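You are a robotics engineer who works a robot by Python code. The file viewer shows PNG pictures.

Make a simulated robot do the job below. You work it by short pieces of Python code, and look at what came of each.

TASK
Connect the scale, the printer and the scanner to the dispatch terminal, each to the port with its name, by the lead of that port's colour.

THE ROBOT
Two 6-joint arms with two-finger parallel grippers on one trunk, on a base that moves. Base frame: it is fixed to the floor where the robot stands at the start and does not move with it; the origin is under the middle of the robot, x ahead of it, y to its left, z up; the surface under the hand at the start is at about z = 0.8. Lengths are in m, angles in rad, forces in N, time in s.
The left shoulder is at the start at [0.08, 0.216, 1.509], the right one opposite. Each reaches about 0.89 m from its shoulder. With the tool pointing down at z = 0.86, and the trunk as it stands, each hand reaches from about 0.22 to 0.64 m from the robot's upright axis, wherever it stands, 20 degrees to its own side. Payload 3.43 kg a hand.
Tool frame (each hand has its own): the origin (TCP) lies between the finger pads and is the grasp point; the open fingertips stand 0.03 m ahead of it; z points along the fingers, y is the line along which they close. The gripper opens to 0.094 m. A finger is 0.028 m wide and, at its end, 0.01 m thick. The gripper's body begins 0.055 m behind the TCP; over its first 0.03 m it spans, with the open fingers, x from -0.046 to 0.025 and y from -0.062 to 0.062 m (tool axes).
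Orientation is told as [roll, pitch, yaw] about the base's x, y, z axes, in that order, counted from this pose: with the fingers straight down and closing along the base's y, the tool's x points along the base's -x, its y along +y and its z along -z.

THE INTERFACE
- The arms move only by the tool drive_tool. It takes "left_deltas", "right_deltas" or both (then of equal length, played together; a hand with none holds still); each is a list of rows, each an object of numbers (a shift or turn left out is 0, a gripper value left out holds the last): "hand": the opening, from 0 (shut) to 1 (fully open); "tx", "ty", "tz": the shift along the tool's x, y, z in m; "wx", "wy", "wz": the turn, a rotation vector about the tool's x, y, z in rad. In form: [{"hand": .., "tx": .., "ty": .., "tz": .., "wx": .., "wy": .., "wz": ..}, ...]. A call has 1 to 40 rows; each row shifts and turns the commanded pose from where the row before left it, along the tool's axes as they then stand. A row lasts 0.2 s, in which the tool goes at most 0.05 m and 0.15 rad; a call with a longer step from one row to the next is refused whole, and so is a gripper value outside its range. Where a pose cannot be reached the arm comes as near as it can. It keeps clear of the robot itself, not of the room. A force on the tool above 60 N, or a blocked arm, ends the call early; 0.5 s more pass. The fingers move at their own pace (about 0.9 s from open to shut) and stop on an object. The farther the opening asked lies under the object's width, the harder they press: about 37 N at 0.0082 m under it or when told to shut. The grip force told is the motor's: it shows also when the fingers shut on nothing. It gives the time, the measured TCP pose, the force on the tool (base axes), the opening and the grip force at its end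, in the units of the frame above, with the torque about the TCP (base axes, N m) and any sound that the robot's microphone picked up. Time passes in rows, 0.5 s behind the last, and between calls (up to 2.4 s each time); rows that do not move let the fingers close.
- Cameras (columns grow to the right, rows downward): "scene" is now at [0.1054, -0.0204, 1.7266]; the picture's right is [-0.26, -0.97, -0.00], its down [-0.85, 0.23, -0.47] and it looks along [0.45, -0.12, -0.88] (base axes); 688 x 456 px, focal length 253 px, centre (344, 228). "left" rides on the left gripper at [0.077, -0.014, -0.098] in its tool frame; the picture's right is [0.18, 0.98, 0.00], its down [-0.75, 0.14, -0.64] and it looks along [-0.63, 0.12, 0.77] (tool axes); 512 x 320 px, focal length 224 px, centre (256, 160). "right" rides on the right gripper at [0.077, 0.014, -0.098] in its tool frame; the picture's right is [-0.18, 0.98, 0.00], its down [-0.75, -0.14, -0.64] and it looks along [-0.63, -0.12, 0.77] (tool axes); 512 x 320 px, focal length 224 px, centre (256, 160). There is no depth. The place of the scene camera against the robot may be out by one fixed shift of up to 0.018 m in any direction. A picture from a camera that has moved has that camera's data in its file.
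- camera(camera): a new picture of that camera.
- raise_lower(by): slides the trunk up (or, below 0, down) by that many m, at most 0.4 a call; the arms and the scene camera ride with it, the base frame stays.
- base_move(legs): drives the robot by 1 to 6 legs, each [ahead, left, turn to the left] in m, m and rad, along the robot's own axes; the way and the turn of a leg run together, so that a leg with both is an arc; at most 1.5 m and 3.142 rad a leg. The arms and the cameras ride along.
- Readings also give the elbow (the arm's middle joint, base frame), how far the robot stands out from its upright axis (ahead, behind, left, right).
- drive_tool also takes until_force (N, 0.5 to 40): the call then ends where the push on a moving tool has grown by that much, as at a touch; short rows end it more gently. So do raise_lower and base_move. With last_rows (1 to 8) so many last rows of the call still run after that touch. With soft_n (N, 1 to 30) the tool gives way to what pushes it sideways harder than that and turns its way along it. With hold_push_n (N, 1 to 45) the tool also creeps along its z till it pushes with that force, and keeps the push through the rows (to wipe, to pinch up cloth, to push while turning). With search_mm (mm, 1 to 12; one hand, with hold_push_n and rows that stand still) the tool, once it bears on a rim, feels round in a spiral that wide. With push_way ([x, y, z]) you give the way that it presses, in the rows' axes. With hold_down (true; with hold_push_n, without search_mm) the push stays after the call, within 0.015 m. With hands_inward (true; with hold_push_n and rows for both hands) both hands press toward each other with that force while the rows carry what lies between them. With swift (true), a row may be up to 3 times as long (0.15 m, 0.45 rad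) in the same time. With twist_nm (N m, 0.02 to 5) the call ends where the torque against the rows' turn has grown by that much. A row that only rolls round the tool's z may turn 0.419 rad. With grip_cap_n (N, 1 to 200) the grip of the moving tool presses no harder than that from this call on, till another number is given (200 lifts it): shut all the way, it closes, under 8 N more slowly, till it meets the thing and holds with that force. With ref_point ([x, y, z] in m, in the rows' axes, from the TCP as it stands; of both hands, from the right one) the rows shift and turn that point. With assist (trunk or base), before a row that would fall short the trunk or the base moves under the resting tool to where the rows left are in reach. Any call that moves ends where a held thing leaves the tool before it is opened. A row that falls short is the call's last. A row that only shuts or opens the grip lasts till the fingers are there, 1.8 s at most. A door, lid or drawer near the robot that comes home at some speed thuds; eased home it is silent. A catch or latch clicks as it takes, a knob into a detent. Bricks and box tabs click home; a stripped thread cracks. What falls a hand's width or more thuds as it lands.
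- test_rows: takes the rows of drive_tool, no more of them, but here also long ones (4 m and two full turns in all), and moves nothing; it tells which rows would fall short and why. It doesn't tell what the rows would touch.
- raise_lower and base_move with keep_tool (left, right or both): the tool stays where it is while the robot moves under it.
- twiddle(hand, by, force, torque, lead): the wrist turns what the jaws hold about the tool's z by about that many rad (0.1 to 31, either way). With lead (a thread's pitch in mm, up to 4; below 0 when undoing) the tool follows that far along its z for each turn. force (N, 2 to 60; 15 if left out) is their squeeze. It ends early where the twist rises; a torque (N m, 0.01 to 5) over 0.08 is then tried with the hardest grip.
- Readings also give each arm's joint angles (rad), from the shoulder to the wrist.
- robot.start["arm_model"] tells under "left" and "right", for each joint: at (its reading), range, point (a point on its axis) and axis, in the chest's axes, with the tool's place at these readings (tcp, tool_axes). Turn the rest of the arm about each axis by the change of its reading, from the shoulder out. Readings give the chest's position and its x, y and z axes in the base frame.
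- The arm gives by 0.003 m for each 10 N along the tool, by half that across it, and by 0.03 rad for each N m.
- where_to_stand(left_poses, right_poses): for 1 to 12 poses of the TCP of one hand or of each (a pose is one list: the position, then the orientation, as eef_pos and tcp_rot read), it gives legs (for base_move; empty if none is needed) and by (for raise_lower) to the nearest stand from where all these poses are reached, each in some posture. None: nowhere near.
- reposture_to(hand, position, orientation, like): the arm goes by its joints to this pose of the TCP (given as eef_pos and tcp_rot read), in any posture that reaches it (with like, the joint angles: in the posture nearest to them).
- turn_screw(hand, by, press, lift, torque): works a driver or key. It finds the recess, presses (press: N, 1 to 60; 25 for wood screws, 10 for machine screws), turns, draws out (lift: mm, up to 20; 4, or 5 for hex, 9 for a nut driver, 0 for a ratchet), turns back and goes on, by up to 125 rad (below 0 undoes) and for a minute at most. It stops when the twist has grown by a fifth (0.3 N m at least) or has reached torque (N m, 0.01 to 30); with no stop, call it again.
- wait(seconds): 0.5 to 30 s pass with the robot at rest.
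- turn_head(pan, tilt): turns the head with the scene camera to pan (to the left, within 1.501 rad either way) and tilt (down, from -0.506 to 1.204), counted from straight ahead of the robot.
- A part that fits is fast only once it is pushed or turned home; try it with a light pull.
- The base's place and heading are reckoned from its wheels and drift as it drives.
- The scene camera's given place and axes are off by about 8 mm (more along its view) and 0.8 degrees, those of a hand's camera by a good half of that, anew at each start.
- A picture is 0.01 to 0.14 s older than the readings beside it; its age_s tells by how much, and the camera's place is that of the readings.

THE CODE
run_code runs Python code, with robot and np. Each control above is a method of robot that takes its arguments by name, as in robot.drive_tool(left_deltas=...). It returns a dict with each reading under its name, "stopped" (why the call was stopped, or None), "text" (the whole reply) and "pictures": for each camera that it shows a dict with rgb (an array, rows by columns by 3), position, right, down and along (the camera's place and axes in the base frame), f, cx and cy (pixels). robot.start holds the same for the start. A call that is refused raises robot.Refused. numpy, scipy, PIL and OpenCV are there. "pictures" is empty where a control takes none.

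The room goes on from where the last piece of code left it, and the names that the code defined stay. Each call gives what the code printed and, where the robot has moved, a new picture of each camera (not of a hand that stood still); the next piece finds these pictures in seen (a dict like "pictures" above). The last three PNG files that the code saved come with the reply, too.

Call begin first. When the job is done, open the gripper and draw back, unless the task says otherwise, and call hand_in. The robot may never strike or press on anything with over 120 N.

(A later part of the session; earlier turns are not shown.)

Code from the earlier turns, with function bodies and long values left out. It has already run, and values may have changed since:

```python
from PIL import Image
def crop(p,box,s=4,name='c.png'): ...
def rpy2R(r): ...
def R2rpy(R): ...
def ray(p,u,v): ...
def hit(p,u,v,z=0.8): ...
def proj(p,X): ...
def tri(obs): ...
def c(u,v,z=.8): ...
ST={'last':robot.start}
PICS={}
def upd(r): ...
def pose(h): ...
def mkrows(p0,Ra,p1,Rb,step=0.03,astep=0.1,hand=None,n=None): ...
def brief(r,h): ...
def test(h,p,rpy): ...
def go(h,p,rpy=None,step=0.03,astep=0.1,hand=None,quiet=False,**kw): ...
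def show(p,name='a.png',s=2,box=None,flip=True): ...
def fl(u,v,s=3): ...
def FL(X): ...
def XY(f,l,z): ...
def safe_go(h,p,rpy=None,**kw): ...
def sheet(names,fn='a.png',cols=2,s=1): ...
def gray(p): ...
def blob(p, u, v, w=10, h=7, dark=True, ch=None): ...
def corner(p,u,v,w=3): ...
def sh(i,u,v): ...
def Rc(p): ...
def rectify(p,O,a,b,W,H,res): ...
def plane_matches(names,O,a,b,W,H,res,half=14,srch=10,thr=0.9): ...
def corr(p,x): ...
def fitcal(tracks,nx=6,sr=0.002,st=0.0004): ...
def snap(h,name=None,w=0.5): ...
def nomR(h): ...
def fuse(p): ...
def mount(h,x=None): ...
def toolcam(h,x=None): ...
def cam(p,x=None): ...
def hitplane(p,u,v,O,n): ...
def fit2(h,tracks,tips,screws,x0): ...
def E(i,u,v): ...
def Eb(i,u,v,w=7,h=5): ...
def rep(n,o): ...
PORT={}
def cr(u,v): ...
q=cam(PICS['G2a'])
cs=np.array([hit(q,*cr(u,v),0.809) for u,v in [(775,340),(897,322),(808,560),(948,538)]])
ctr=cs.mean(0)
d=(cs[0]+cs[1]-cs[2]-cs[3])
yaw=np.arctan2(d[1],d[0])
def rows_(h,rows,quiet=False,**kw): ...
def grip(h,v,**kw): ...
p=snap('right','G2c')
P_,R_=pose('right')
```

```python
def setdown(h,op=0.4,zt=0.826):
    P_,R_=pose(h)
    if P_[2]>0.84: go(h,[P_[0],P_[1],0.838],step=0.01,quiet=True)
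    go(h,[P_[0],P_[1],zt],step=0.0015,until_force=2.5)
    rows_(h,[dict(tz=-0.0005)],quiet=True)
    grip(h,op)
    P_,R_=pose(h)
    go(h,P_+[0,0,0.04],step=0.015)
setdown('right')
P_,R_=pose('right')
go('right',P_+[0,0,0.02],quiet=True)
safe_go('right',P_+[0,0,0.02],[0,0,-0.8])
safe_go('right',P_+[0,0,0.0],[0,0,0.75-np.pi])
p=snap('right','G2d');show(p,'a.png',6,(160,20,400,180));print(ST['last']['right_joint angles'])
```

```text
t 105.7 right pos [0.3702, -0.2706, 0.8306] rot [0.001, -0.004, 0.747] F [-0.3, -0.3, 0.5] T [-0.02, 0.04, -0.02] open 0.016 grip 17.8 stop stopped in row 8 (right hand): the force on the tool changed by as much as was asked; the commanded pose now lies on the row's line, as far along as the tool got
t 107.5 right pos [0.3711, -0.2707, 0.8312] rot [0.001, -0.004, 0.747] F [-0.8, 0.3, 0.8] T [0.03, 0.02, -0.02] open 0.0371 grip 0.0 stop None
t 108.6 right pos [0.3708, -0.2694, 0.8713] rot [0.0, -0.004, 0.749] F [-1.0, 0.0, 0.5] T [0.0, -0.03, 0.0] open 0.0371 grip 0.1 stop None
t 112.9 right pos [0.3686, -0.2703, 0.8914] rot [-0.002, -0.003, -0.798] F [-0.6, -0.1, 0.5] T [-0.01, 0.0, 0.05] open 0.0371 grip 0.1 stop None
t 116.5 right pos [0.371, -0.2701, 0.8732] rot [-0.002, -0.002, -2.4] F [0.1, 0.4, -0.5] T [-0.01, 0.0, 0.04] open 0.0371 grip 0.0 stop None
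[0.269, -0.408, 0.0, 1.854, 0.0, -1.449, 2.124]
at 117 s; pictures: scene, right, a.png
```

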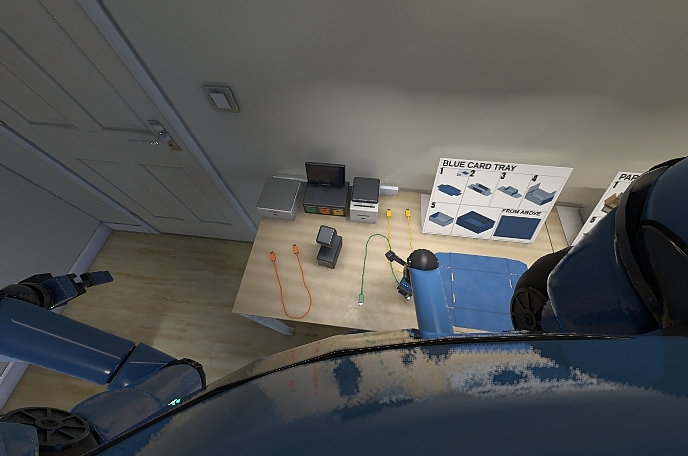

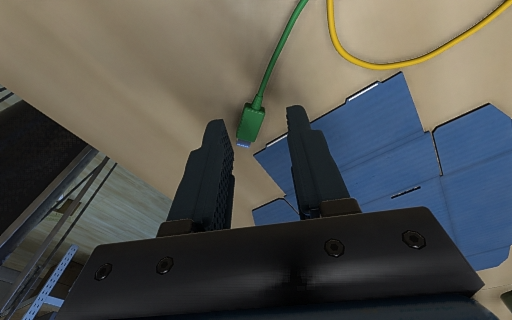

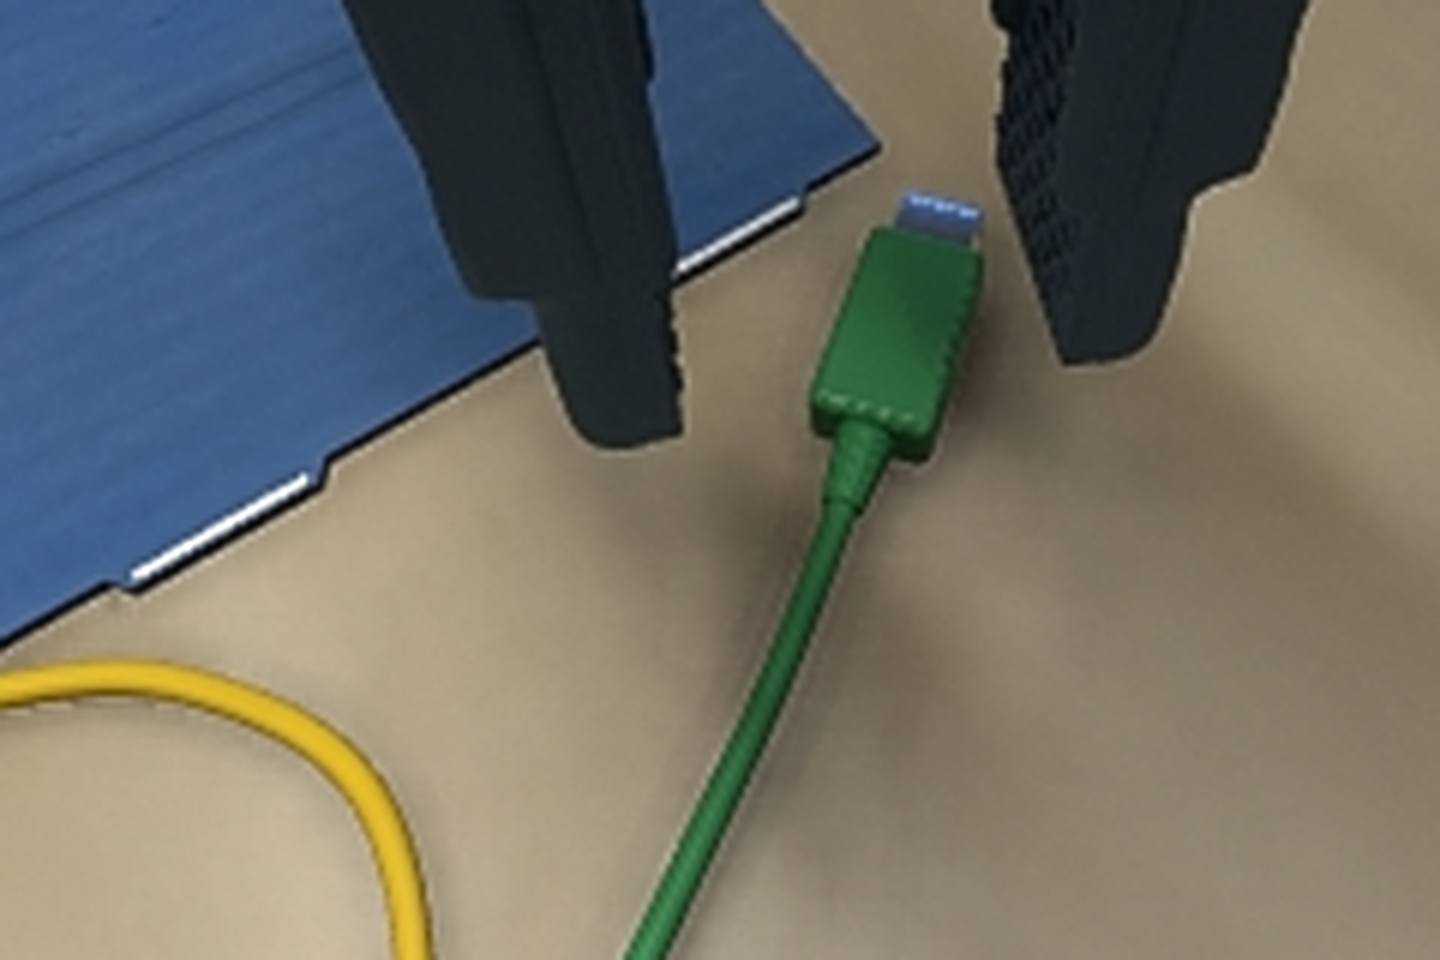

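```python
def plugfrom(name,pts,conv=None):
    # pts: top face corners front-left, front-right, back-left, back-right
    conv=conv or cr
    q=cam(PICS[name]);cs=np.array([hit(q,*conv(u,v),0.809) for u,v in pts])
    ctr=cs.mean(0);d=(cs[0]+cs[1]-cs[2]-cs[3]);yaw=np.arctan2(d[1],d[0])
    print('ctr',ctr,FL(ctr),'yaw',yaw,'len',np.linalg.norm(d)/2,'wid',np.linalg.norm(cs[0]-cs[1]),np.linalg.norm(cs[2]-cs[3]))
    return ctr,yaw
ctr,yaw=plugfrom('G2d',[(874,228),(985,252),(813,398),(930,423)])
def descend(h,ctr,yaw,pitch=0.0,d=0.015,op=0.4):
    # d: finger centre behind the body's front, at the plug's mid height
    R=rpy2R([0,pitch,yaw]);fw=np.array([np.cos(yaw),np.sin(yaw),0])
    zt=0.8+0.03*np.cos(pitch)+0.0135*abs(np.sin(pitch))
    s=(zt-0.8045)/np.cos(pitch)
    T=np.array([ctr[0],ctr[1],0.8045])+fw*(0.015-d)-R[:,2]*s
    if safe_go(h,T+[0,0,0.022],[0,pitch,yaw],step=0.015,hand=op,quiet=True) is None: return
    go(h,T+[0,0,0.006],[0,pitch,yaw],step=0.008,quiet=True)
    r=go(h,T-[0,0,0.004],[0,pitch,yaw],step=0.0012,until_force=2.5)
    print('target',T)
    return T
T=descend('right',ctr,yaw)
p=snap('right','G2e');show(p,'a.png',6,(160,20,400,180))
```

```text
ctr [ 0.3514 -0.275   0.809 ] [ 0.4289 -0.1229  0.809 ] yaw -2.8936666634599435 len 0.027761408364158 wid 0.01603966771275741 0.015393287707476841
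t 120.5 right pos [0.3512, -0.2741, 0.8325] rot [0.006, 0.001, -2.894] F [-0.8, 0.1, 0.7] T [-0.01, 0.0, 0.02] open 0.0371 grip 0.0 stop stopped in row 4 (right hand): the force on the tool changed by as much as was asked; the commanded pose now lies on the row's line, as far along as the tool got
target [ 0.3514 -0.275   0.83  ]
at 121 s; pictures: scene, right, a.png
```

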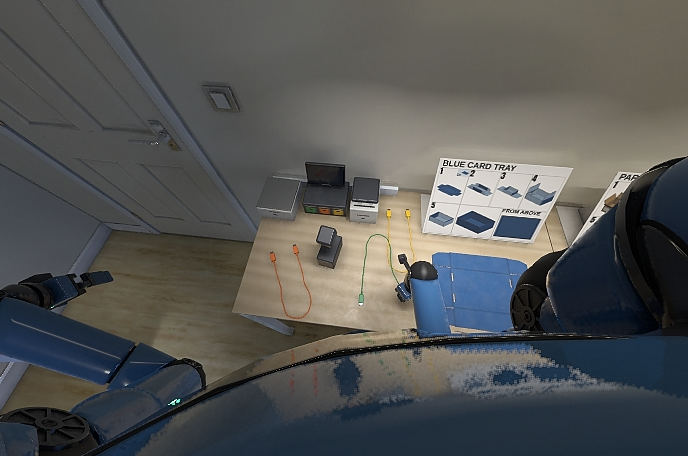

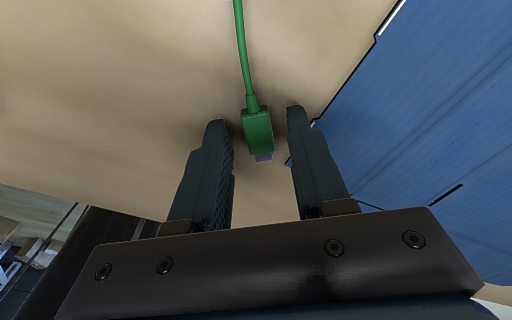

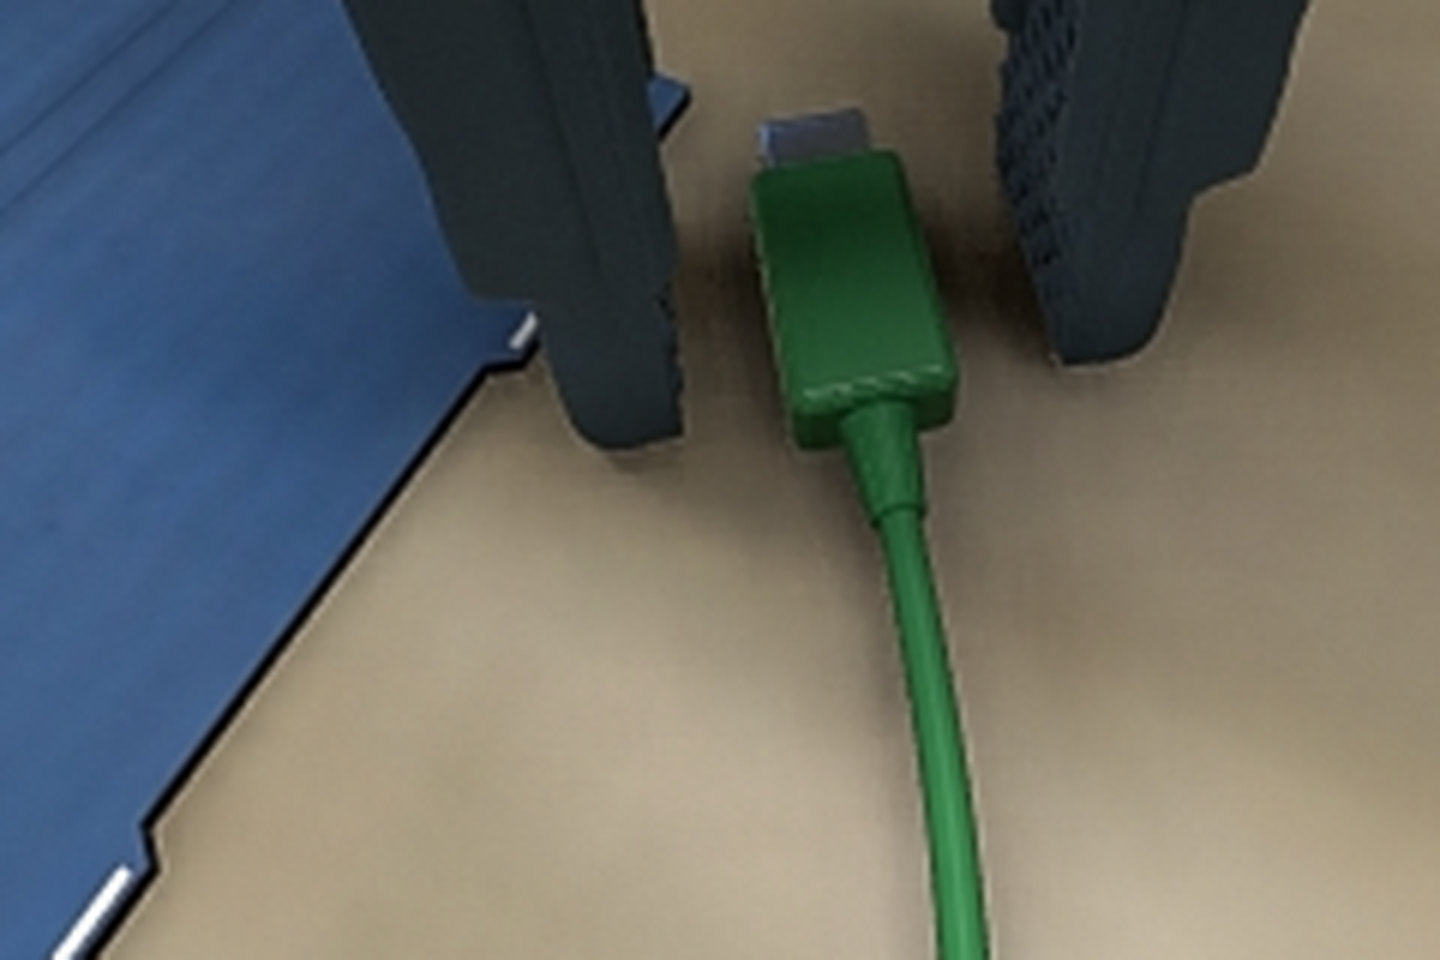

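```python
q=cam(PICS['C0'])
for u,v in [(320,324),(398,306)]: print('yellow plug',FL(hit(q,*sh(0,u,v),0.808)))
print('sign back',FL(hit(q,*sh(0,425,254),0.802)))
rows_('right',[dict(tz=-0.0015)])
grip('right',0.0,grip_cap_n=25)
P_,R_=pose('right')
go('right',P_+[0,0,0.025],step=0.01)
safe_go('right',XY(0.46,-0.13,0.90),[0,0,-2.4],step=0.015,astep=0.1)
safe_go('right',XY(0.55,-0.14,0.95),[0,0,-1.7],step=0.015,astep=0.1)
r=upd(robot.raise_lower(by=-0.10,keep_tool='right'));brief(r,'right')
```

```text
yellow plug [ 0.7586 -0.0528  0.808 ]
yellow plug [ 0.7646 -0.1305  0.808 ]
sign back [ 0.8743 -0.1899  0.802 ]
t 121.5 right pos [0.3518, -0.2732, 0.8345] rot [0.006, 0.002, -2.894] F [0.9, 0.4, -0.2] T [0.02, 0.03, 0.01] open 0.0371 grip 0.1 stop None
t 123.3 right pos [0.3516, -0.2727, 0.8348] rot [0.006, 0.002, -2.894] F [-0.5, -0.2, 0.8] T [0.02, -0.01, 0.02] open 0.016 grip 21.8 stop None
t 124.3 right pos [0.3504, -0.2746, 0.8588] rot [0.006, 0.002, -2.894] F [0.5, -0.3, -1.0] T [0.01, 0.02, 0.0] open 0.016 grip 22.5 stop None
t 125.7 right pos [0.3789, -0.2937, 0.9013] rot [-0.006, 0.001, -2.403] F [-0.9, -0.3, 0.7] T [-0.03, 0.04, 0.01] open 0.016 grip 22.0 stop None
t 127.7 right pos [0.4566, -0.3331, 0.9472] rot [0.0, -0.006, -1.704] F [0.5, -0.2, 0.1] T [-0.04, 0.0, 0.0] open 0.016 grip 21.9 stop None
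t 129.5 right pos [0.4567, -0.3329, 0.9475] rot [0.002, -0.003, -1.696] F [0.0, 0.0, -0.2] T [-0.02, 0.04, 0.0] open 0.016 grip 22.3 stop None
at 129 s; pictures: scene, right, left
```

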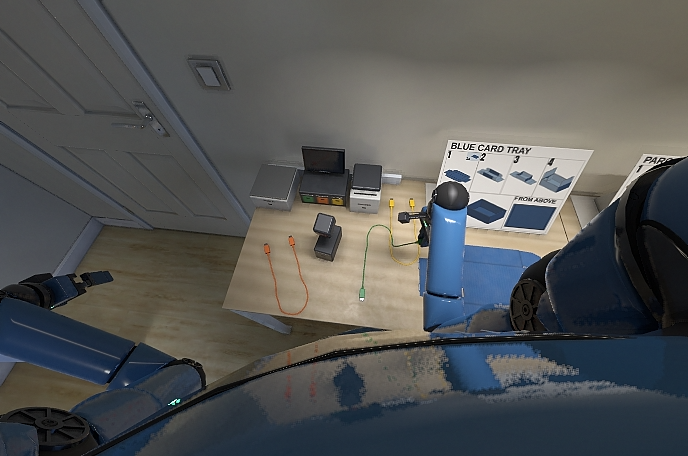

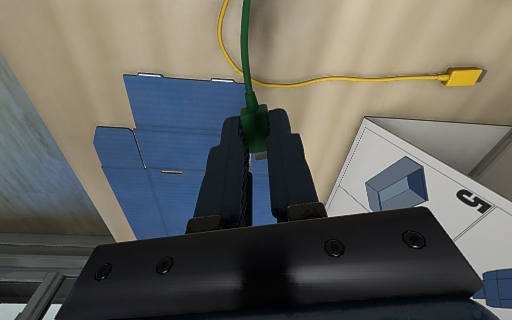

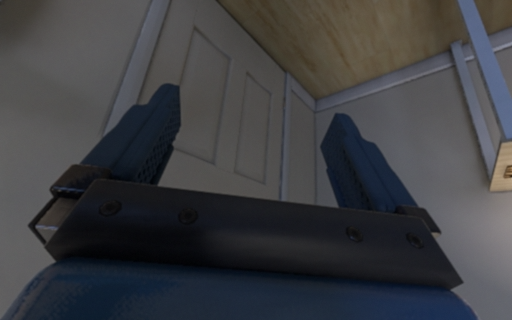

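```python
safe_go('right',XY(0.64,-0.11,0.95),[0,0,-1.0],step=0.015,astep=0.1)
safe_go('right',XY(0.72,-0.095,0.91),[0,0,-0.45],step=0.015,astep=0.1)
safe_go('right',XY(0.785,-0.092,0.865),[0,0,-0.385],step=0.012,astep=0.1)
def scene(box=(230,130,460,330),s=5,fn='b.png'):
    p=robot.camera(camera='scene')['pictures']['scene'];show(p,fn,s,box,flip=False);return p
scene();
```

```text
t 131.2 right pos [0.5529, -0.344, 0.9498] rot [-0.002, 0.002, -1.001] F [0.0, 0.1, -1.2] T [0.01, 0.03, 0.01] open 0.016 grip 22.6 stop None
t 133.0 right pos [0.6314, -0.3586, 0.9114] rot [0.0, -0.004, -0.451] F [0.7, -0.5, -0.5] T [-0.04, 0.0, 0.01] open 0.016 grip 21.8 stop None
t 135.0 right pos [0.6911, -0.3813, 0.8628] rot [-0.001, 0.002, -0.385] F [-0.8, 1.5, -0.2] T [0.01, -0.04, 0.0] open 0.016 grip 21.9 stop None
at 135 s; pictures: scene, right, b.png
```

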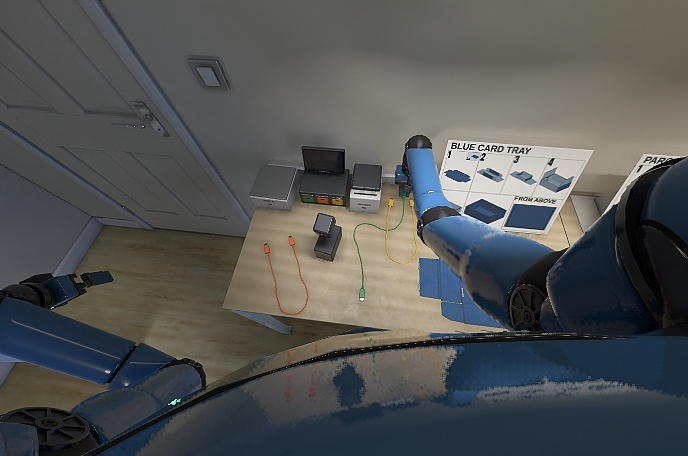

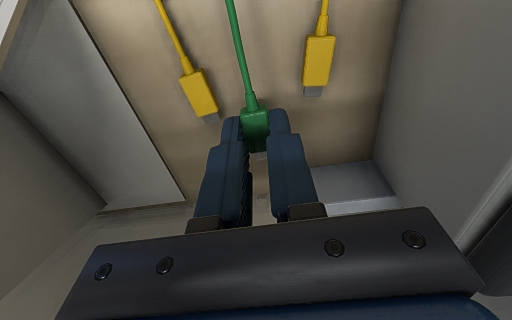

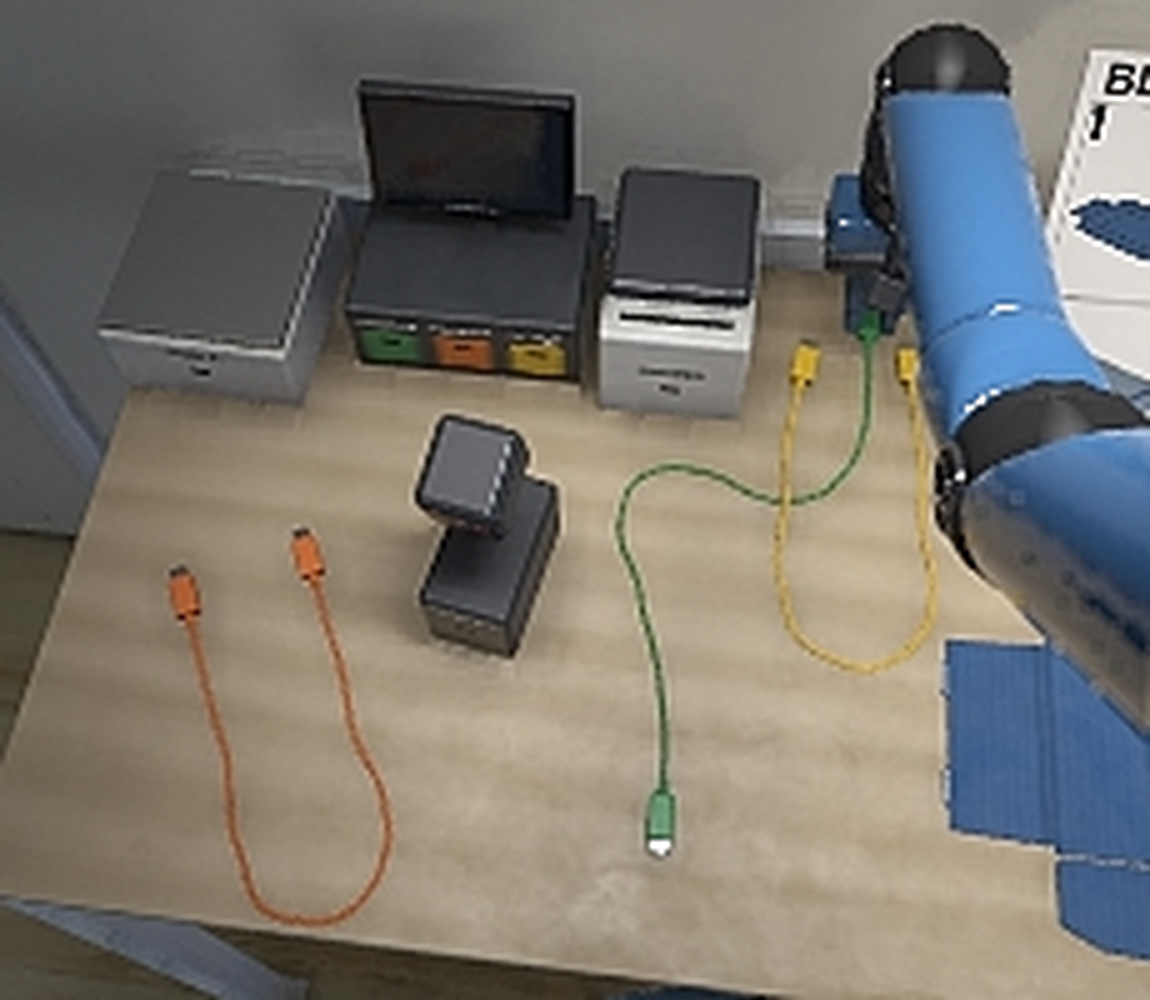

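```python
safe_go('right',XY(0.805,-0.087,0.848),[0,0,-0.385],step=0.008)
setdown('right',0.33)
safe_go('right',XY(0.76,-0.087,0.90),[0,0,-0.385],step=0.015)
p=snap('right','Y0');show(p,'a.png',5,(140,20,400,200));scene();
```

```text
t 136.3 right pos [0.7156, -0.3819, 0.8489] rot [-0.001, 0.002, -0.385] F [-0.3, 0.1, 0.6] T [-0.01, -0.02, 0.01] open 0.016 grip 22.4 stop None
t 138.4 right pos [0.7151, -0.3826, 0.8357] rot [-0.001, 0.004, -0.385] F [0.0, 0.3, -0.1] T [-0.02, 0.03, 0.04] open 0.016 grip 21.8 stop stopped in row 4 (right hand): the force on the tool changed by as much as was asked; the commanded pose now lies on the row's line, as far along as the tool got
t 139.7 right pos [0.7153, -0.3825, 0.8355] rot [-0.001, 0.002, -0.385] F [-0.2, 0.4, 0.5] T [-0.01, 0.03, -0.03] open 0.031 grip 0.0 stop None
t 140.8 right pos [0.7147, -0.3827, 0.8749] rot [-0.001, 0.002, -0.385] F [-0.1, 0.3, 1.4] T [0.0, -0.01, -0.03] open 0.031 grip 0.0 stop None
t 142.1 right pos [0.671, -0.3661, 0.9018] rot [-0.001, 0.002, -0.385] F [0.0, 0.3, -0.1] T [0.04, -0.01, -0.02] open 0.031 grip 0.1 stop None
at 143 s; pictures: scene, right, a.png, b.png
```

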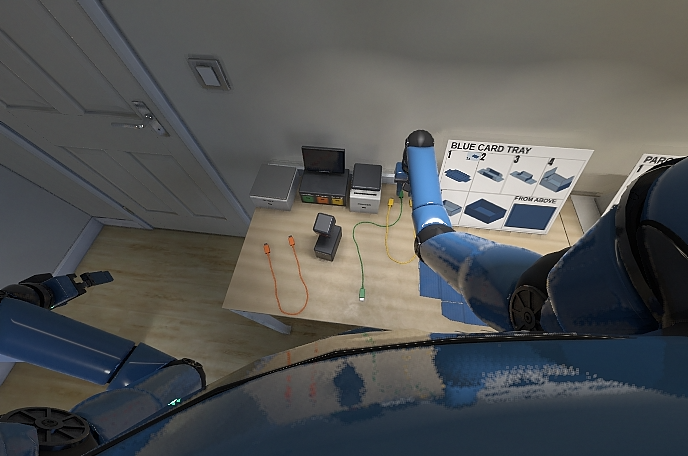

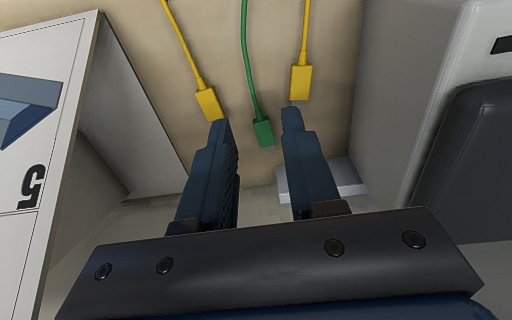

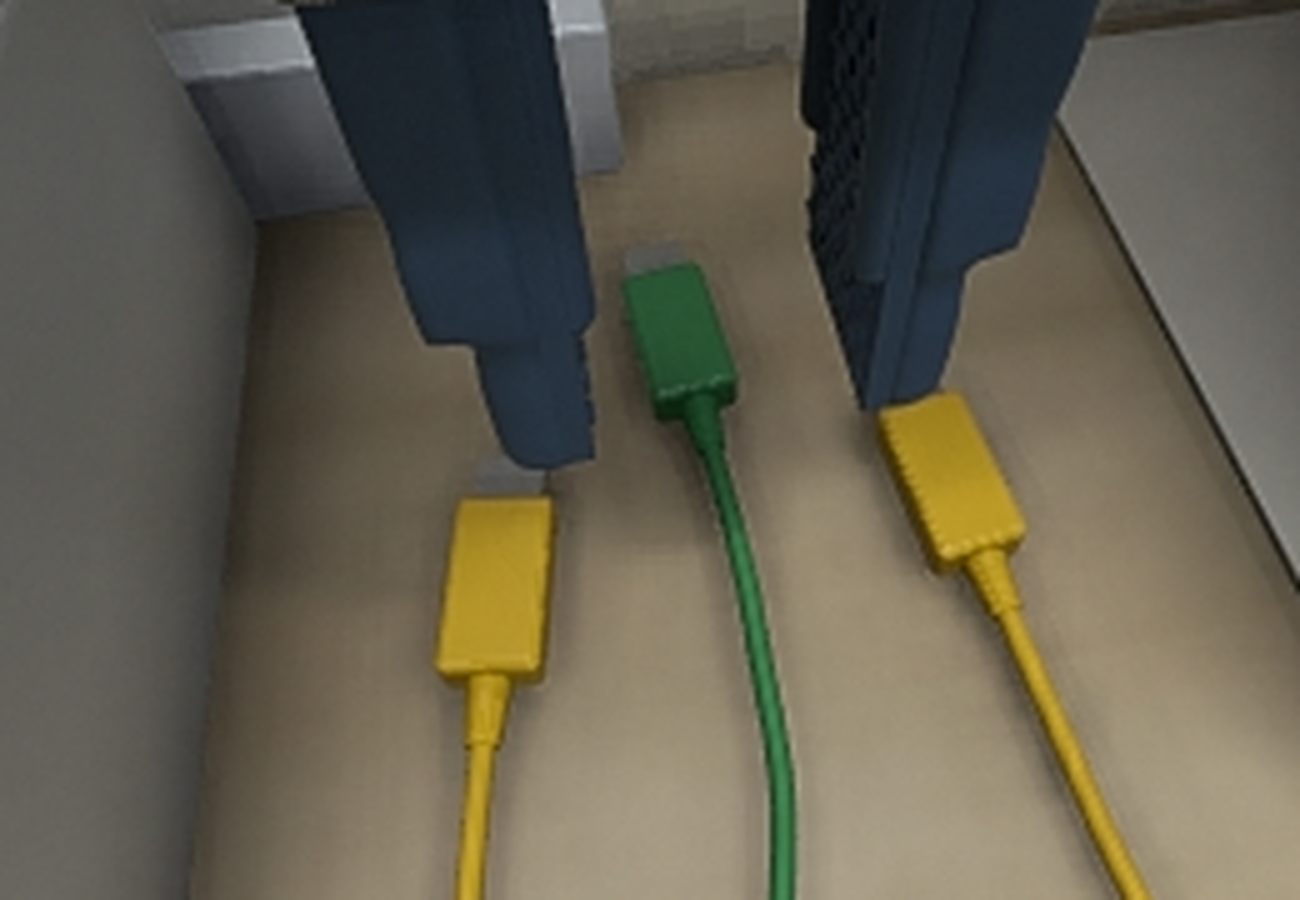

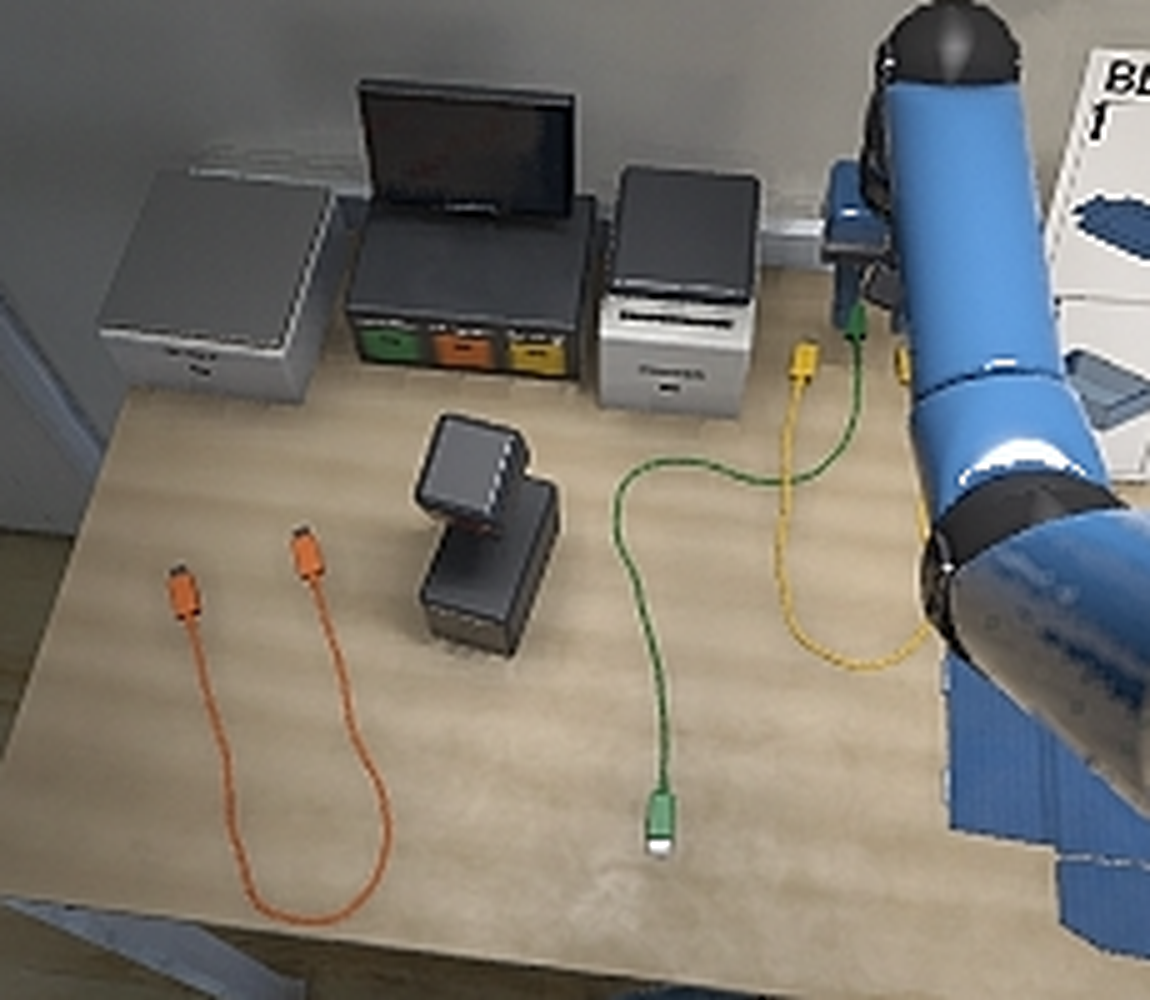

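```python
yawS=-0.574
fS=np.array([np.cos(yawS),np.sin(yawS),0]);lS=np.array([-np.sin(yawS),np.cos(yawS),0])
def SC(X): d=X-PORT['scanner'];return np.array([d@fS,d@lS,X[2]])
for nm,u,v in [('stalk bot F',1100,286),('bot B',1126,283),('top F',1090,207),('top B',1113,203)]:
    print(nm,SC(hitplane(*E(1,u,v),PORT['scanner']-0.01*lS,lS)))
for nm,u,v in [('bot L',345,1198),('bot R',373,1196),('top L',336,1110),('top R',367,1107)]:
    print(nm,SC(hitplane(*E(4,u,v),PORT['scanner']+0.06*fS,fS)))
print('body',[hitplane(toolcam('right'),u,v,[0.025,0,0],np.array([1,0,0])) for u,v in [(95,245),(428,207)]])
safe_go('right',XY(0.60,-0.07,0.93),[0,-0.3,-0.385],hand=0.45)
safe_go('right',XY(0.44,0.02,0.92),[0,-0.35,-0.385])
safe_go('right',XY(0.43,0.19,0.90),[0,-0.3,-0.5])
safe_go('right',XY(0.46,0.28,0.88),[0,-0.3,-0.4])
safe_go('right',XY(0.525,0.30,0.865),[0,-0.3,-0.25])
p=snap('right','O1a');show(p,'a.png',6,(160,20,400,180));print(ST['last']['right_elbow'])
```

```text
stalk bot F [ 0.0539 -0.01    0.874 ]
bot B [ 0.078 -0.01   0.874]
top F [ 0.0578 -0.01    0.9474]
top B [ 0.0778 -0.01    0.9484]
bot L [0.06   0.0106 0.8742]
bot R [ 0.06   -0.0111  0.872 ]
top L [0.06   0.0074 0.94  ]
top R [ 0.06   -0.0146  0.9394]
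body [array([ 0.025 , -0.0451, -0.0571]), array([ 0.025 ,  0.0454, -0.0577])]
t 144.3 right pos [0.5321, -0.29, 0.9274] rot [0.004, -0.305, -0.385] F [0.1, 0.4, -0.6] T [0.02, -0.01, 0.0] open 0.0422 grip 0.1 stop None
t 146.2 right pos [0.41, -0.1458, 0.9208] rot [0.0, -0.353, -0.388] F [-0.6, 0.1, -0.5] T [-0.01, 0.0, -0.02] open 0.0422 grip 0.1 stop None
t 148.0 right pos [0.472, 0.0162, 0.9033] rot [0.003, -0.298, -0.496] F [-0.5, 0.9, -0.3] T [-0.04, -0.01, -0.02] open 0.0422 grip 0.0 stop None
t 149.4 right pos [0.5343, 0.0835, 0.8759] rot [-0.002, -0.297, -0.405] F [-0.5, 0.9, -0.4] T [0.03, 0.02, 0.01] open 0.0422 grip 0.0 stop None
t 150.5 right pos [0.5975, 0.0816, 0.8681] rot [-0.005, -0.299, -0.251] F [-0.4, 0.5, -0.5] T [-0.02, 0.0, 0.01] open 0.0422 grip 0.1 stop None
[0.2986, -0.111, 1.0956]
at 151 s; pictures: scene, right, a.png
```

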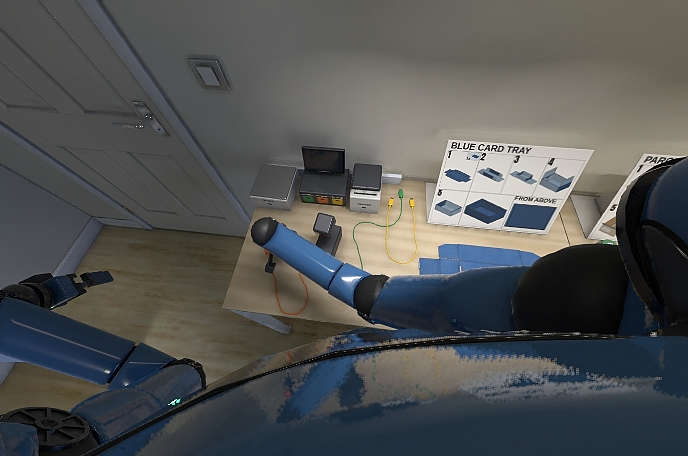

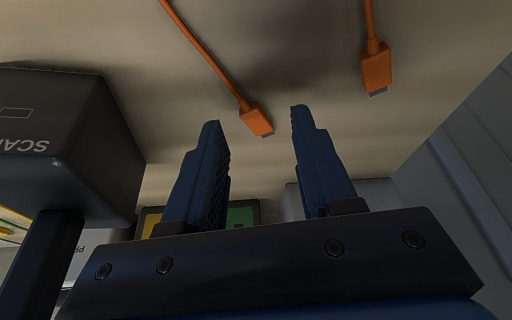

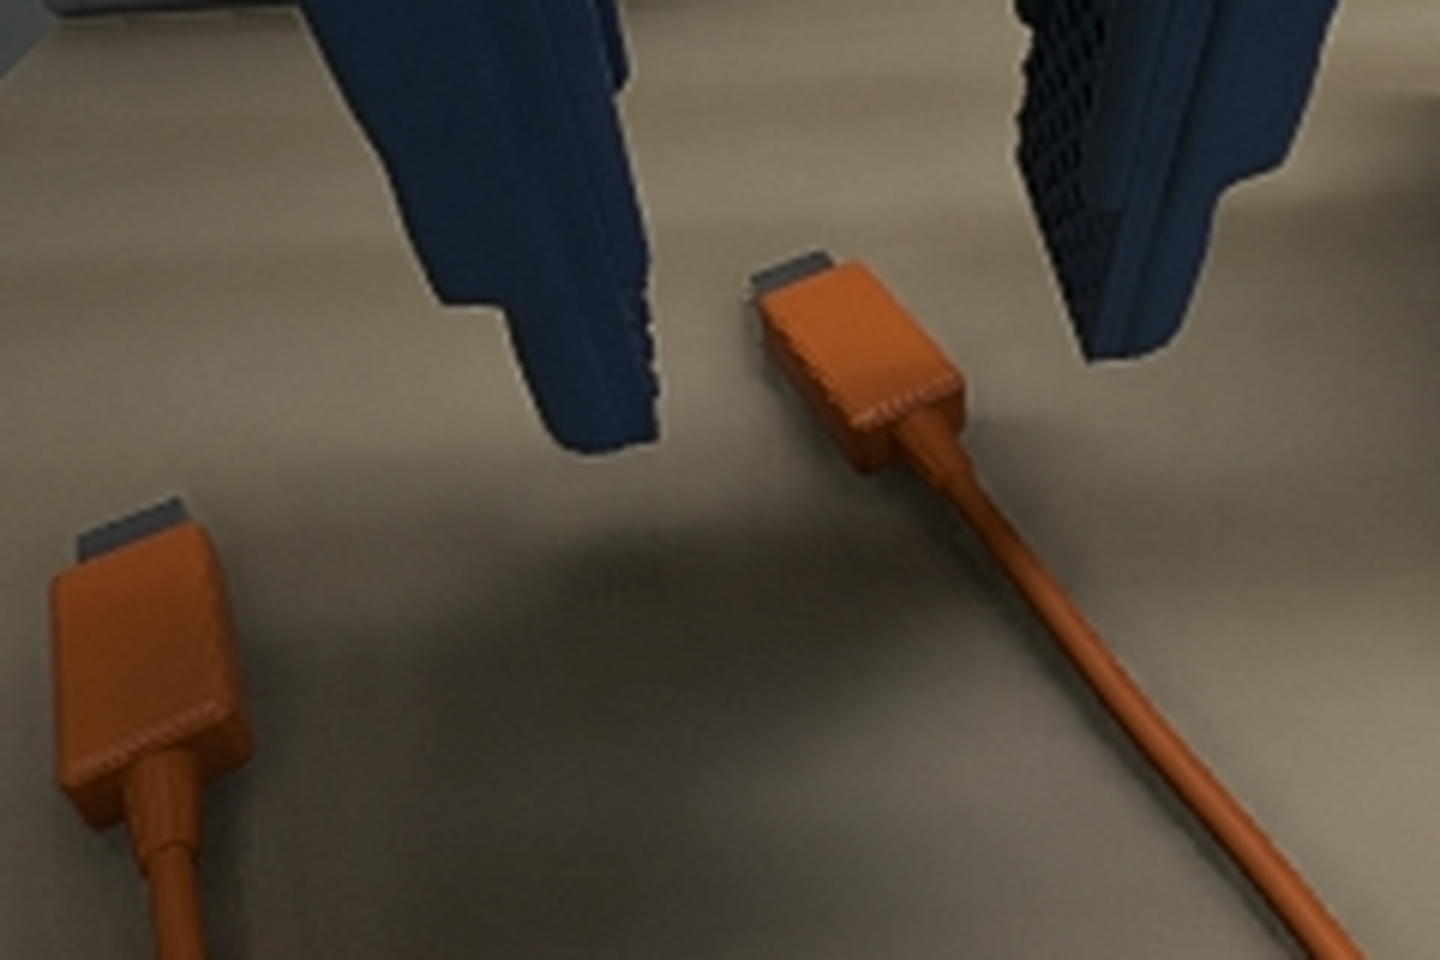

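```python
ctr,yaw=plugfrom('O1a',[(760,296),(858,260),(857,428),(964,381)])
T=descend('right',ctr,yaw,pitch=-0.3,d=0.0165)
p=snap('right','O1b');show(p,'a.png',6,(160,60,400,220))
```

```text
ctr [0.6319 0.0688 0.809 ] [0.5598 0.3011 0.809 ] yaw 0.05265128825246578 len 0.029590108522658615 wid 0.015616071509463729 0.015749290053015785
t 154.9 right pos [0.6207, 0.0679, 0.8325] rot [0.002, -0.3, 0.053] F [-0.6, 0.2, 1.2] T [0.0, 0.02, -0.01] open 0.0381 grip 0.3 stop stopped in row 7 (right hand): the force on the tool changed by as much as was asked; the commanded pose now lies on the row's line, as far along as the tool got
target [0.6217 0.0682 0.8326]
at 155 s; pictures: scene, right, a.png
```

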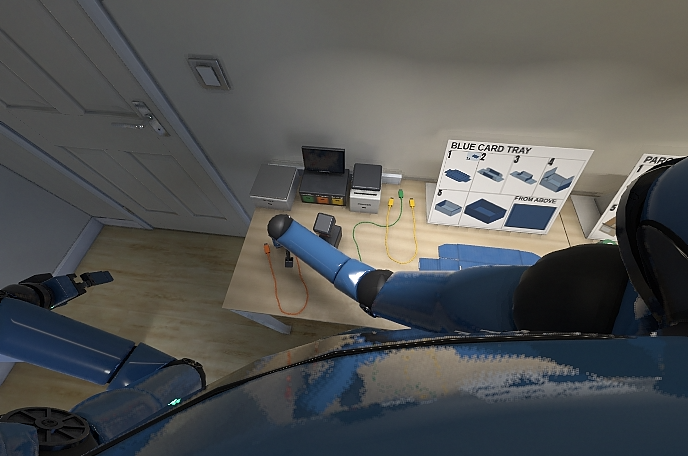

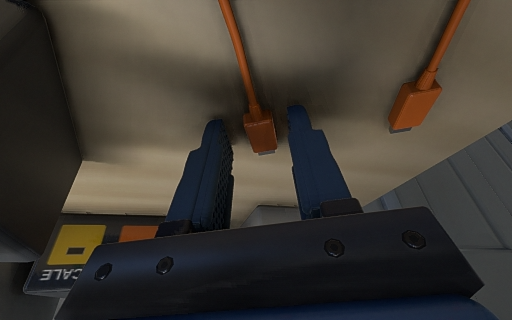

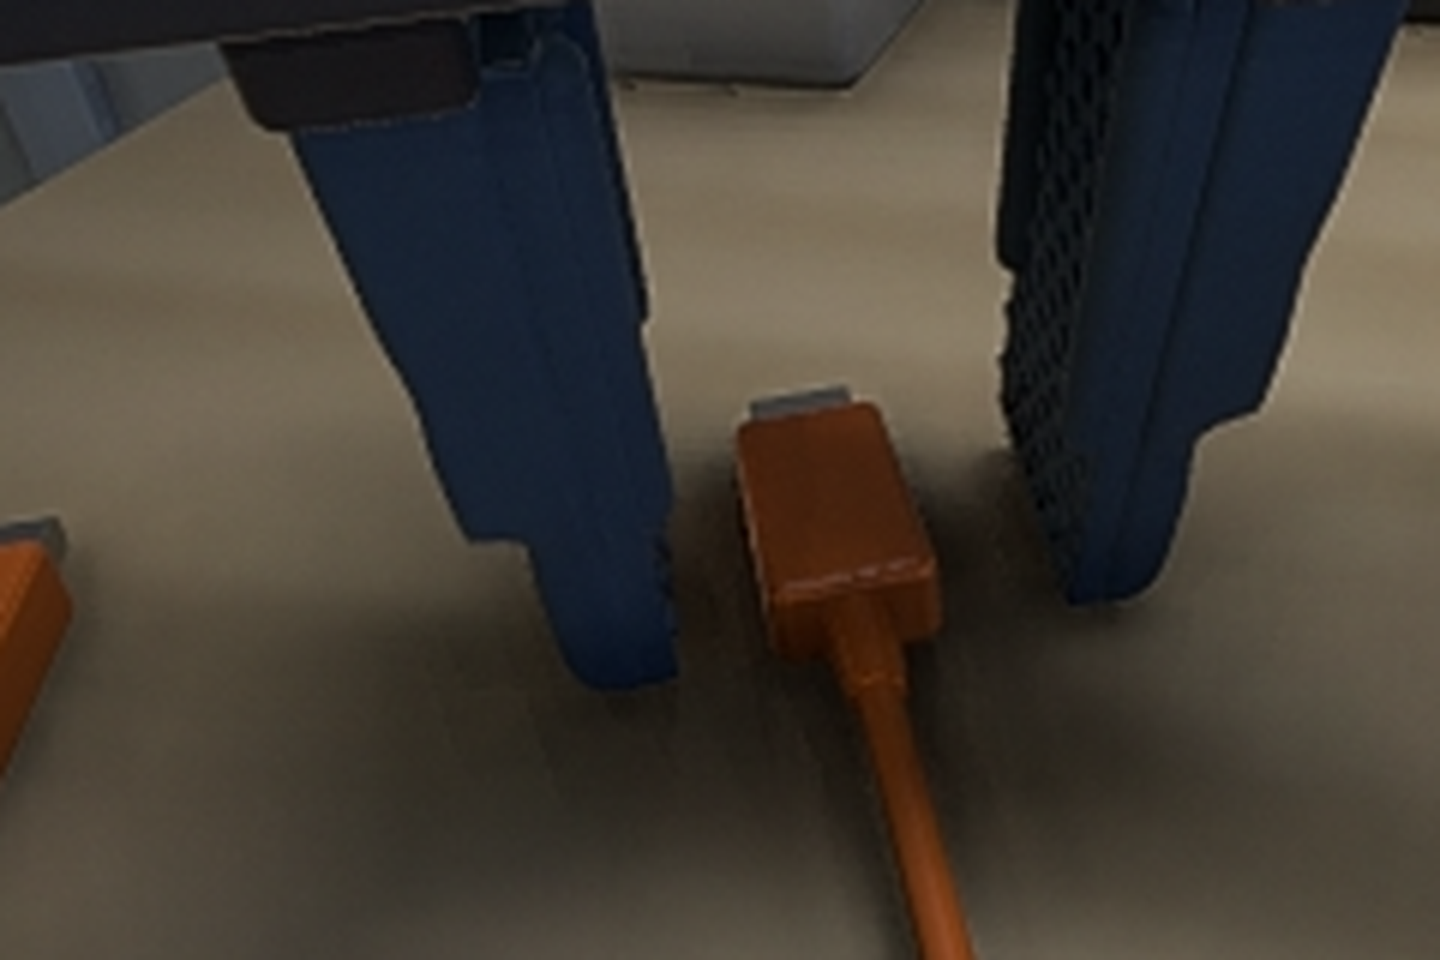

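```python
def rel(h,d,step=0.01,n=None,**kw):
    # shift in base axes from the commanded pose
    P_,R_=pose(h);d=np.array(d,float)
    n=n or max(1,int(np.ceil(np.linalg.norm(d)/step)));t=R_.T@d/n
    return rows_(h,[dict(tx=float(t[0]),ty=float(t[1]),tz=float(t[2]))]*n,**kw)
rel('right',[0,0,0.0005])
grip('right',0.0,grip_cap_n=200)
pa=snap('right','O1c')
rel('right',[0,0,0.035])
pb=snap('right','O1d')
def pair(ps,box=(225,95,295,175),s=10,fn='a.png',g=0.7):
    ims=[np.array(Image.fromarray(p['rgb']).crop(box).resize(((box[2]-box[0])*s,(box[3]-box[1])*s),Image.BICUBIC).rotate(180)) for p in ps]
    Image.fromarray((255*(np.hstack(ims)/255.)**g).astype(np.uint8)).save(fn)
pair([pa,pb])
```

```text
t 155.7 right pos [0.6207, 0.0678, 0.8326] rot [0.003, -0.3, 0.053] F [-0.5, -0.5, 0.7] T [-0.03, 0.02, -0.03] open 0.0379 grip 0.0 stop None
t 156.7 right pos [0.6208, 0.0683, 0.8325] rot [-0.005, -0.295, 0.053] F [-0.5, 0.5, 1.8] T [0.03, 0.01, 0.0] open 0.0158 grip 36.9 stop None
t 158.4 right pos [0.6229, 0.0712, 0.8671] rot [-0.007, -0.3, 0.052] F [0.3, -0.4, 0.2] T [0.0, -0.02, 0.0] open 0.0158 grip 37.0 stop None
at 159 s; pictures: scene, right, a.png
```

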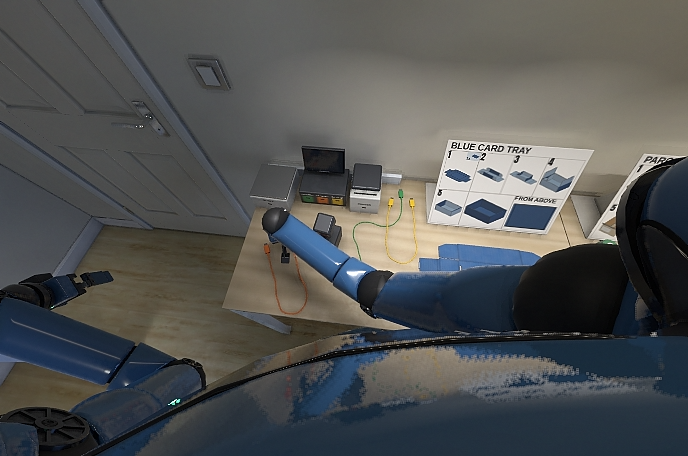

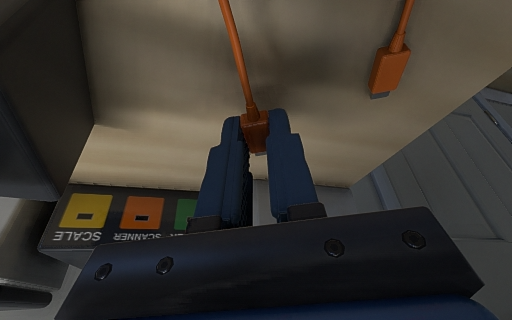

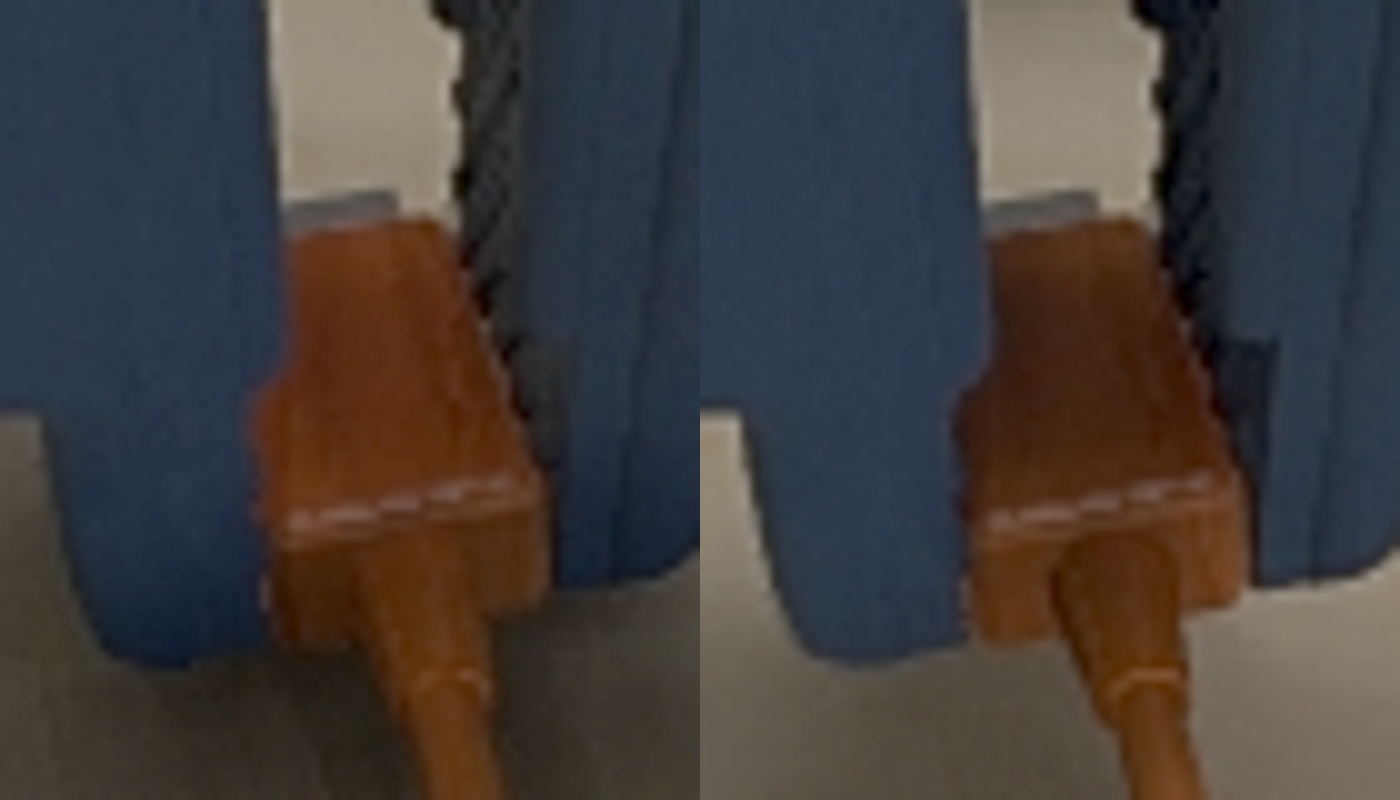

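```python
def c10(u,v): return 295-u/10,175-v/10
def tip_from(p,uv,z=0.8068):
    X=hit(cam(p),*uv,z);X[2]=0.8045;P_,R_=fuse(p);t=R_.T@(X-P_);print('tip in tool',t,'rpy',R2rpy(R_));return t
TIP=tip_from(PICS['O1c'],c10(313,202));PITCH=-0.298
def tippose(X,yaw,pitch=None):
    R=rpy2R([0,PITCH if pitch is None else pitch,yaw]);return np.array(X)-R@TIP,[0,PITCH if pitch is None else pitch,yaw]
safe_go('right',XY(0.47,0.27,0.905),[0,PITCH,-0.25],step=0.015)
safe_go('right',XY(0.43,0.195,0.89),[0,PITCH,yawS],step=0.015)
P,rp=tippose(PORT['scanner']-0.03*fS-[0,0,0.004],yawS);print(FL(P))
safe_go('right',P,rp,step=0.01)
p=snap('right','S0');show(p,'a.png',6,(160,60,400,220));scene();
```

```text
tip in tool [-0.0232 -0.0003  0.0361] rpy [-0.0058 -0.297   0.0542]
t 160.8 right pos [0.5374, 0.0701, 0.9055] rot [0.003, -0.295, -0.249] F [0.4, 0.7, -0.7] T [-0.02, 0.02, -0.01] open 0.0158 grip 37.1 stop None
t 162.4 right pos [0.4692, 0.0207, 0.8909] rot [0.002, -0.299, -0.575] F [0.4, -0.1, 0.1] T [0.01, 0.01, 0.04] open 0.0158 grip 37.0 stop None
[0.4401 0.1868 0.8643]
t 163.7 right pos [0.4763, 0.0064, 0.8636] rot [0.002, -0.299, -0.575] F [-0.2, -1.0, -0.4] T [0.03, -0.06, 0.02] open 0.0158 grip 36.9 stop None
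at 164 s; pictures: scene, right, a.png, b.png
```

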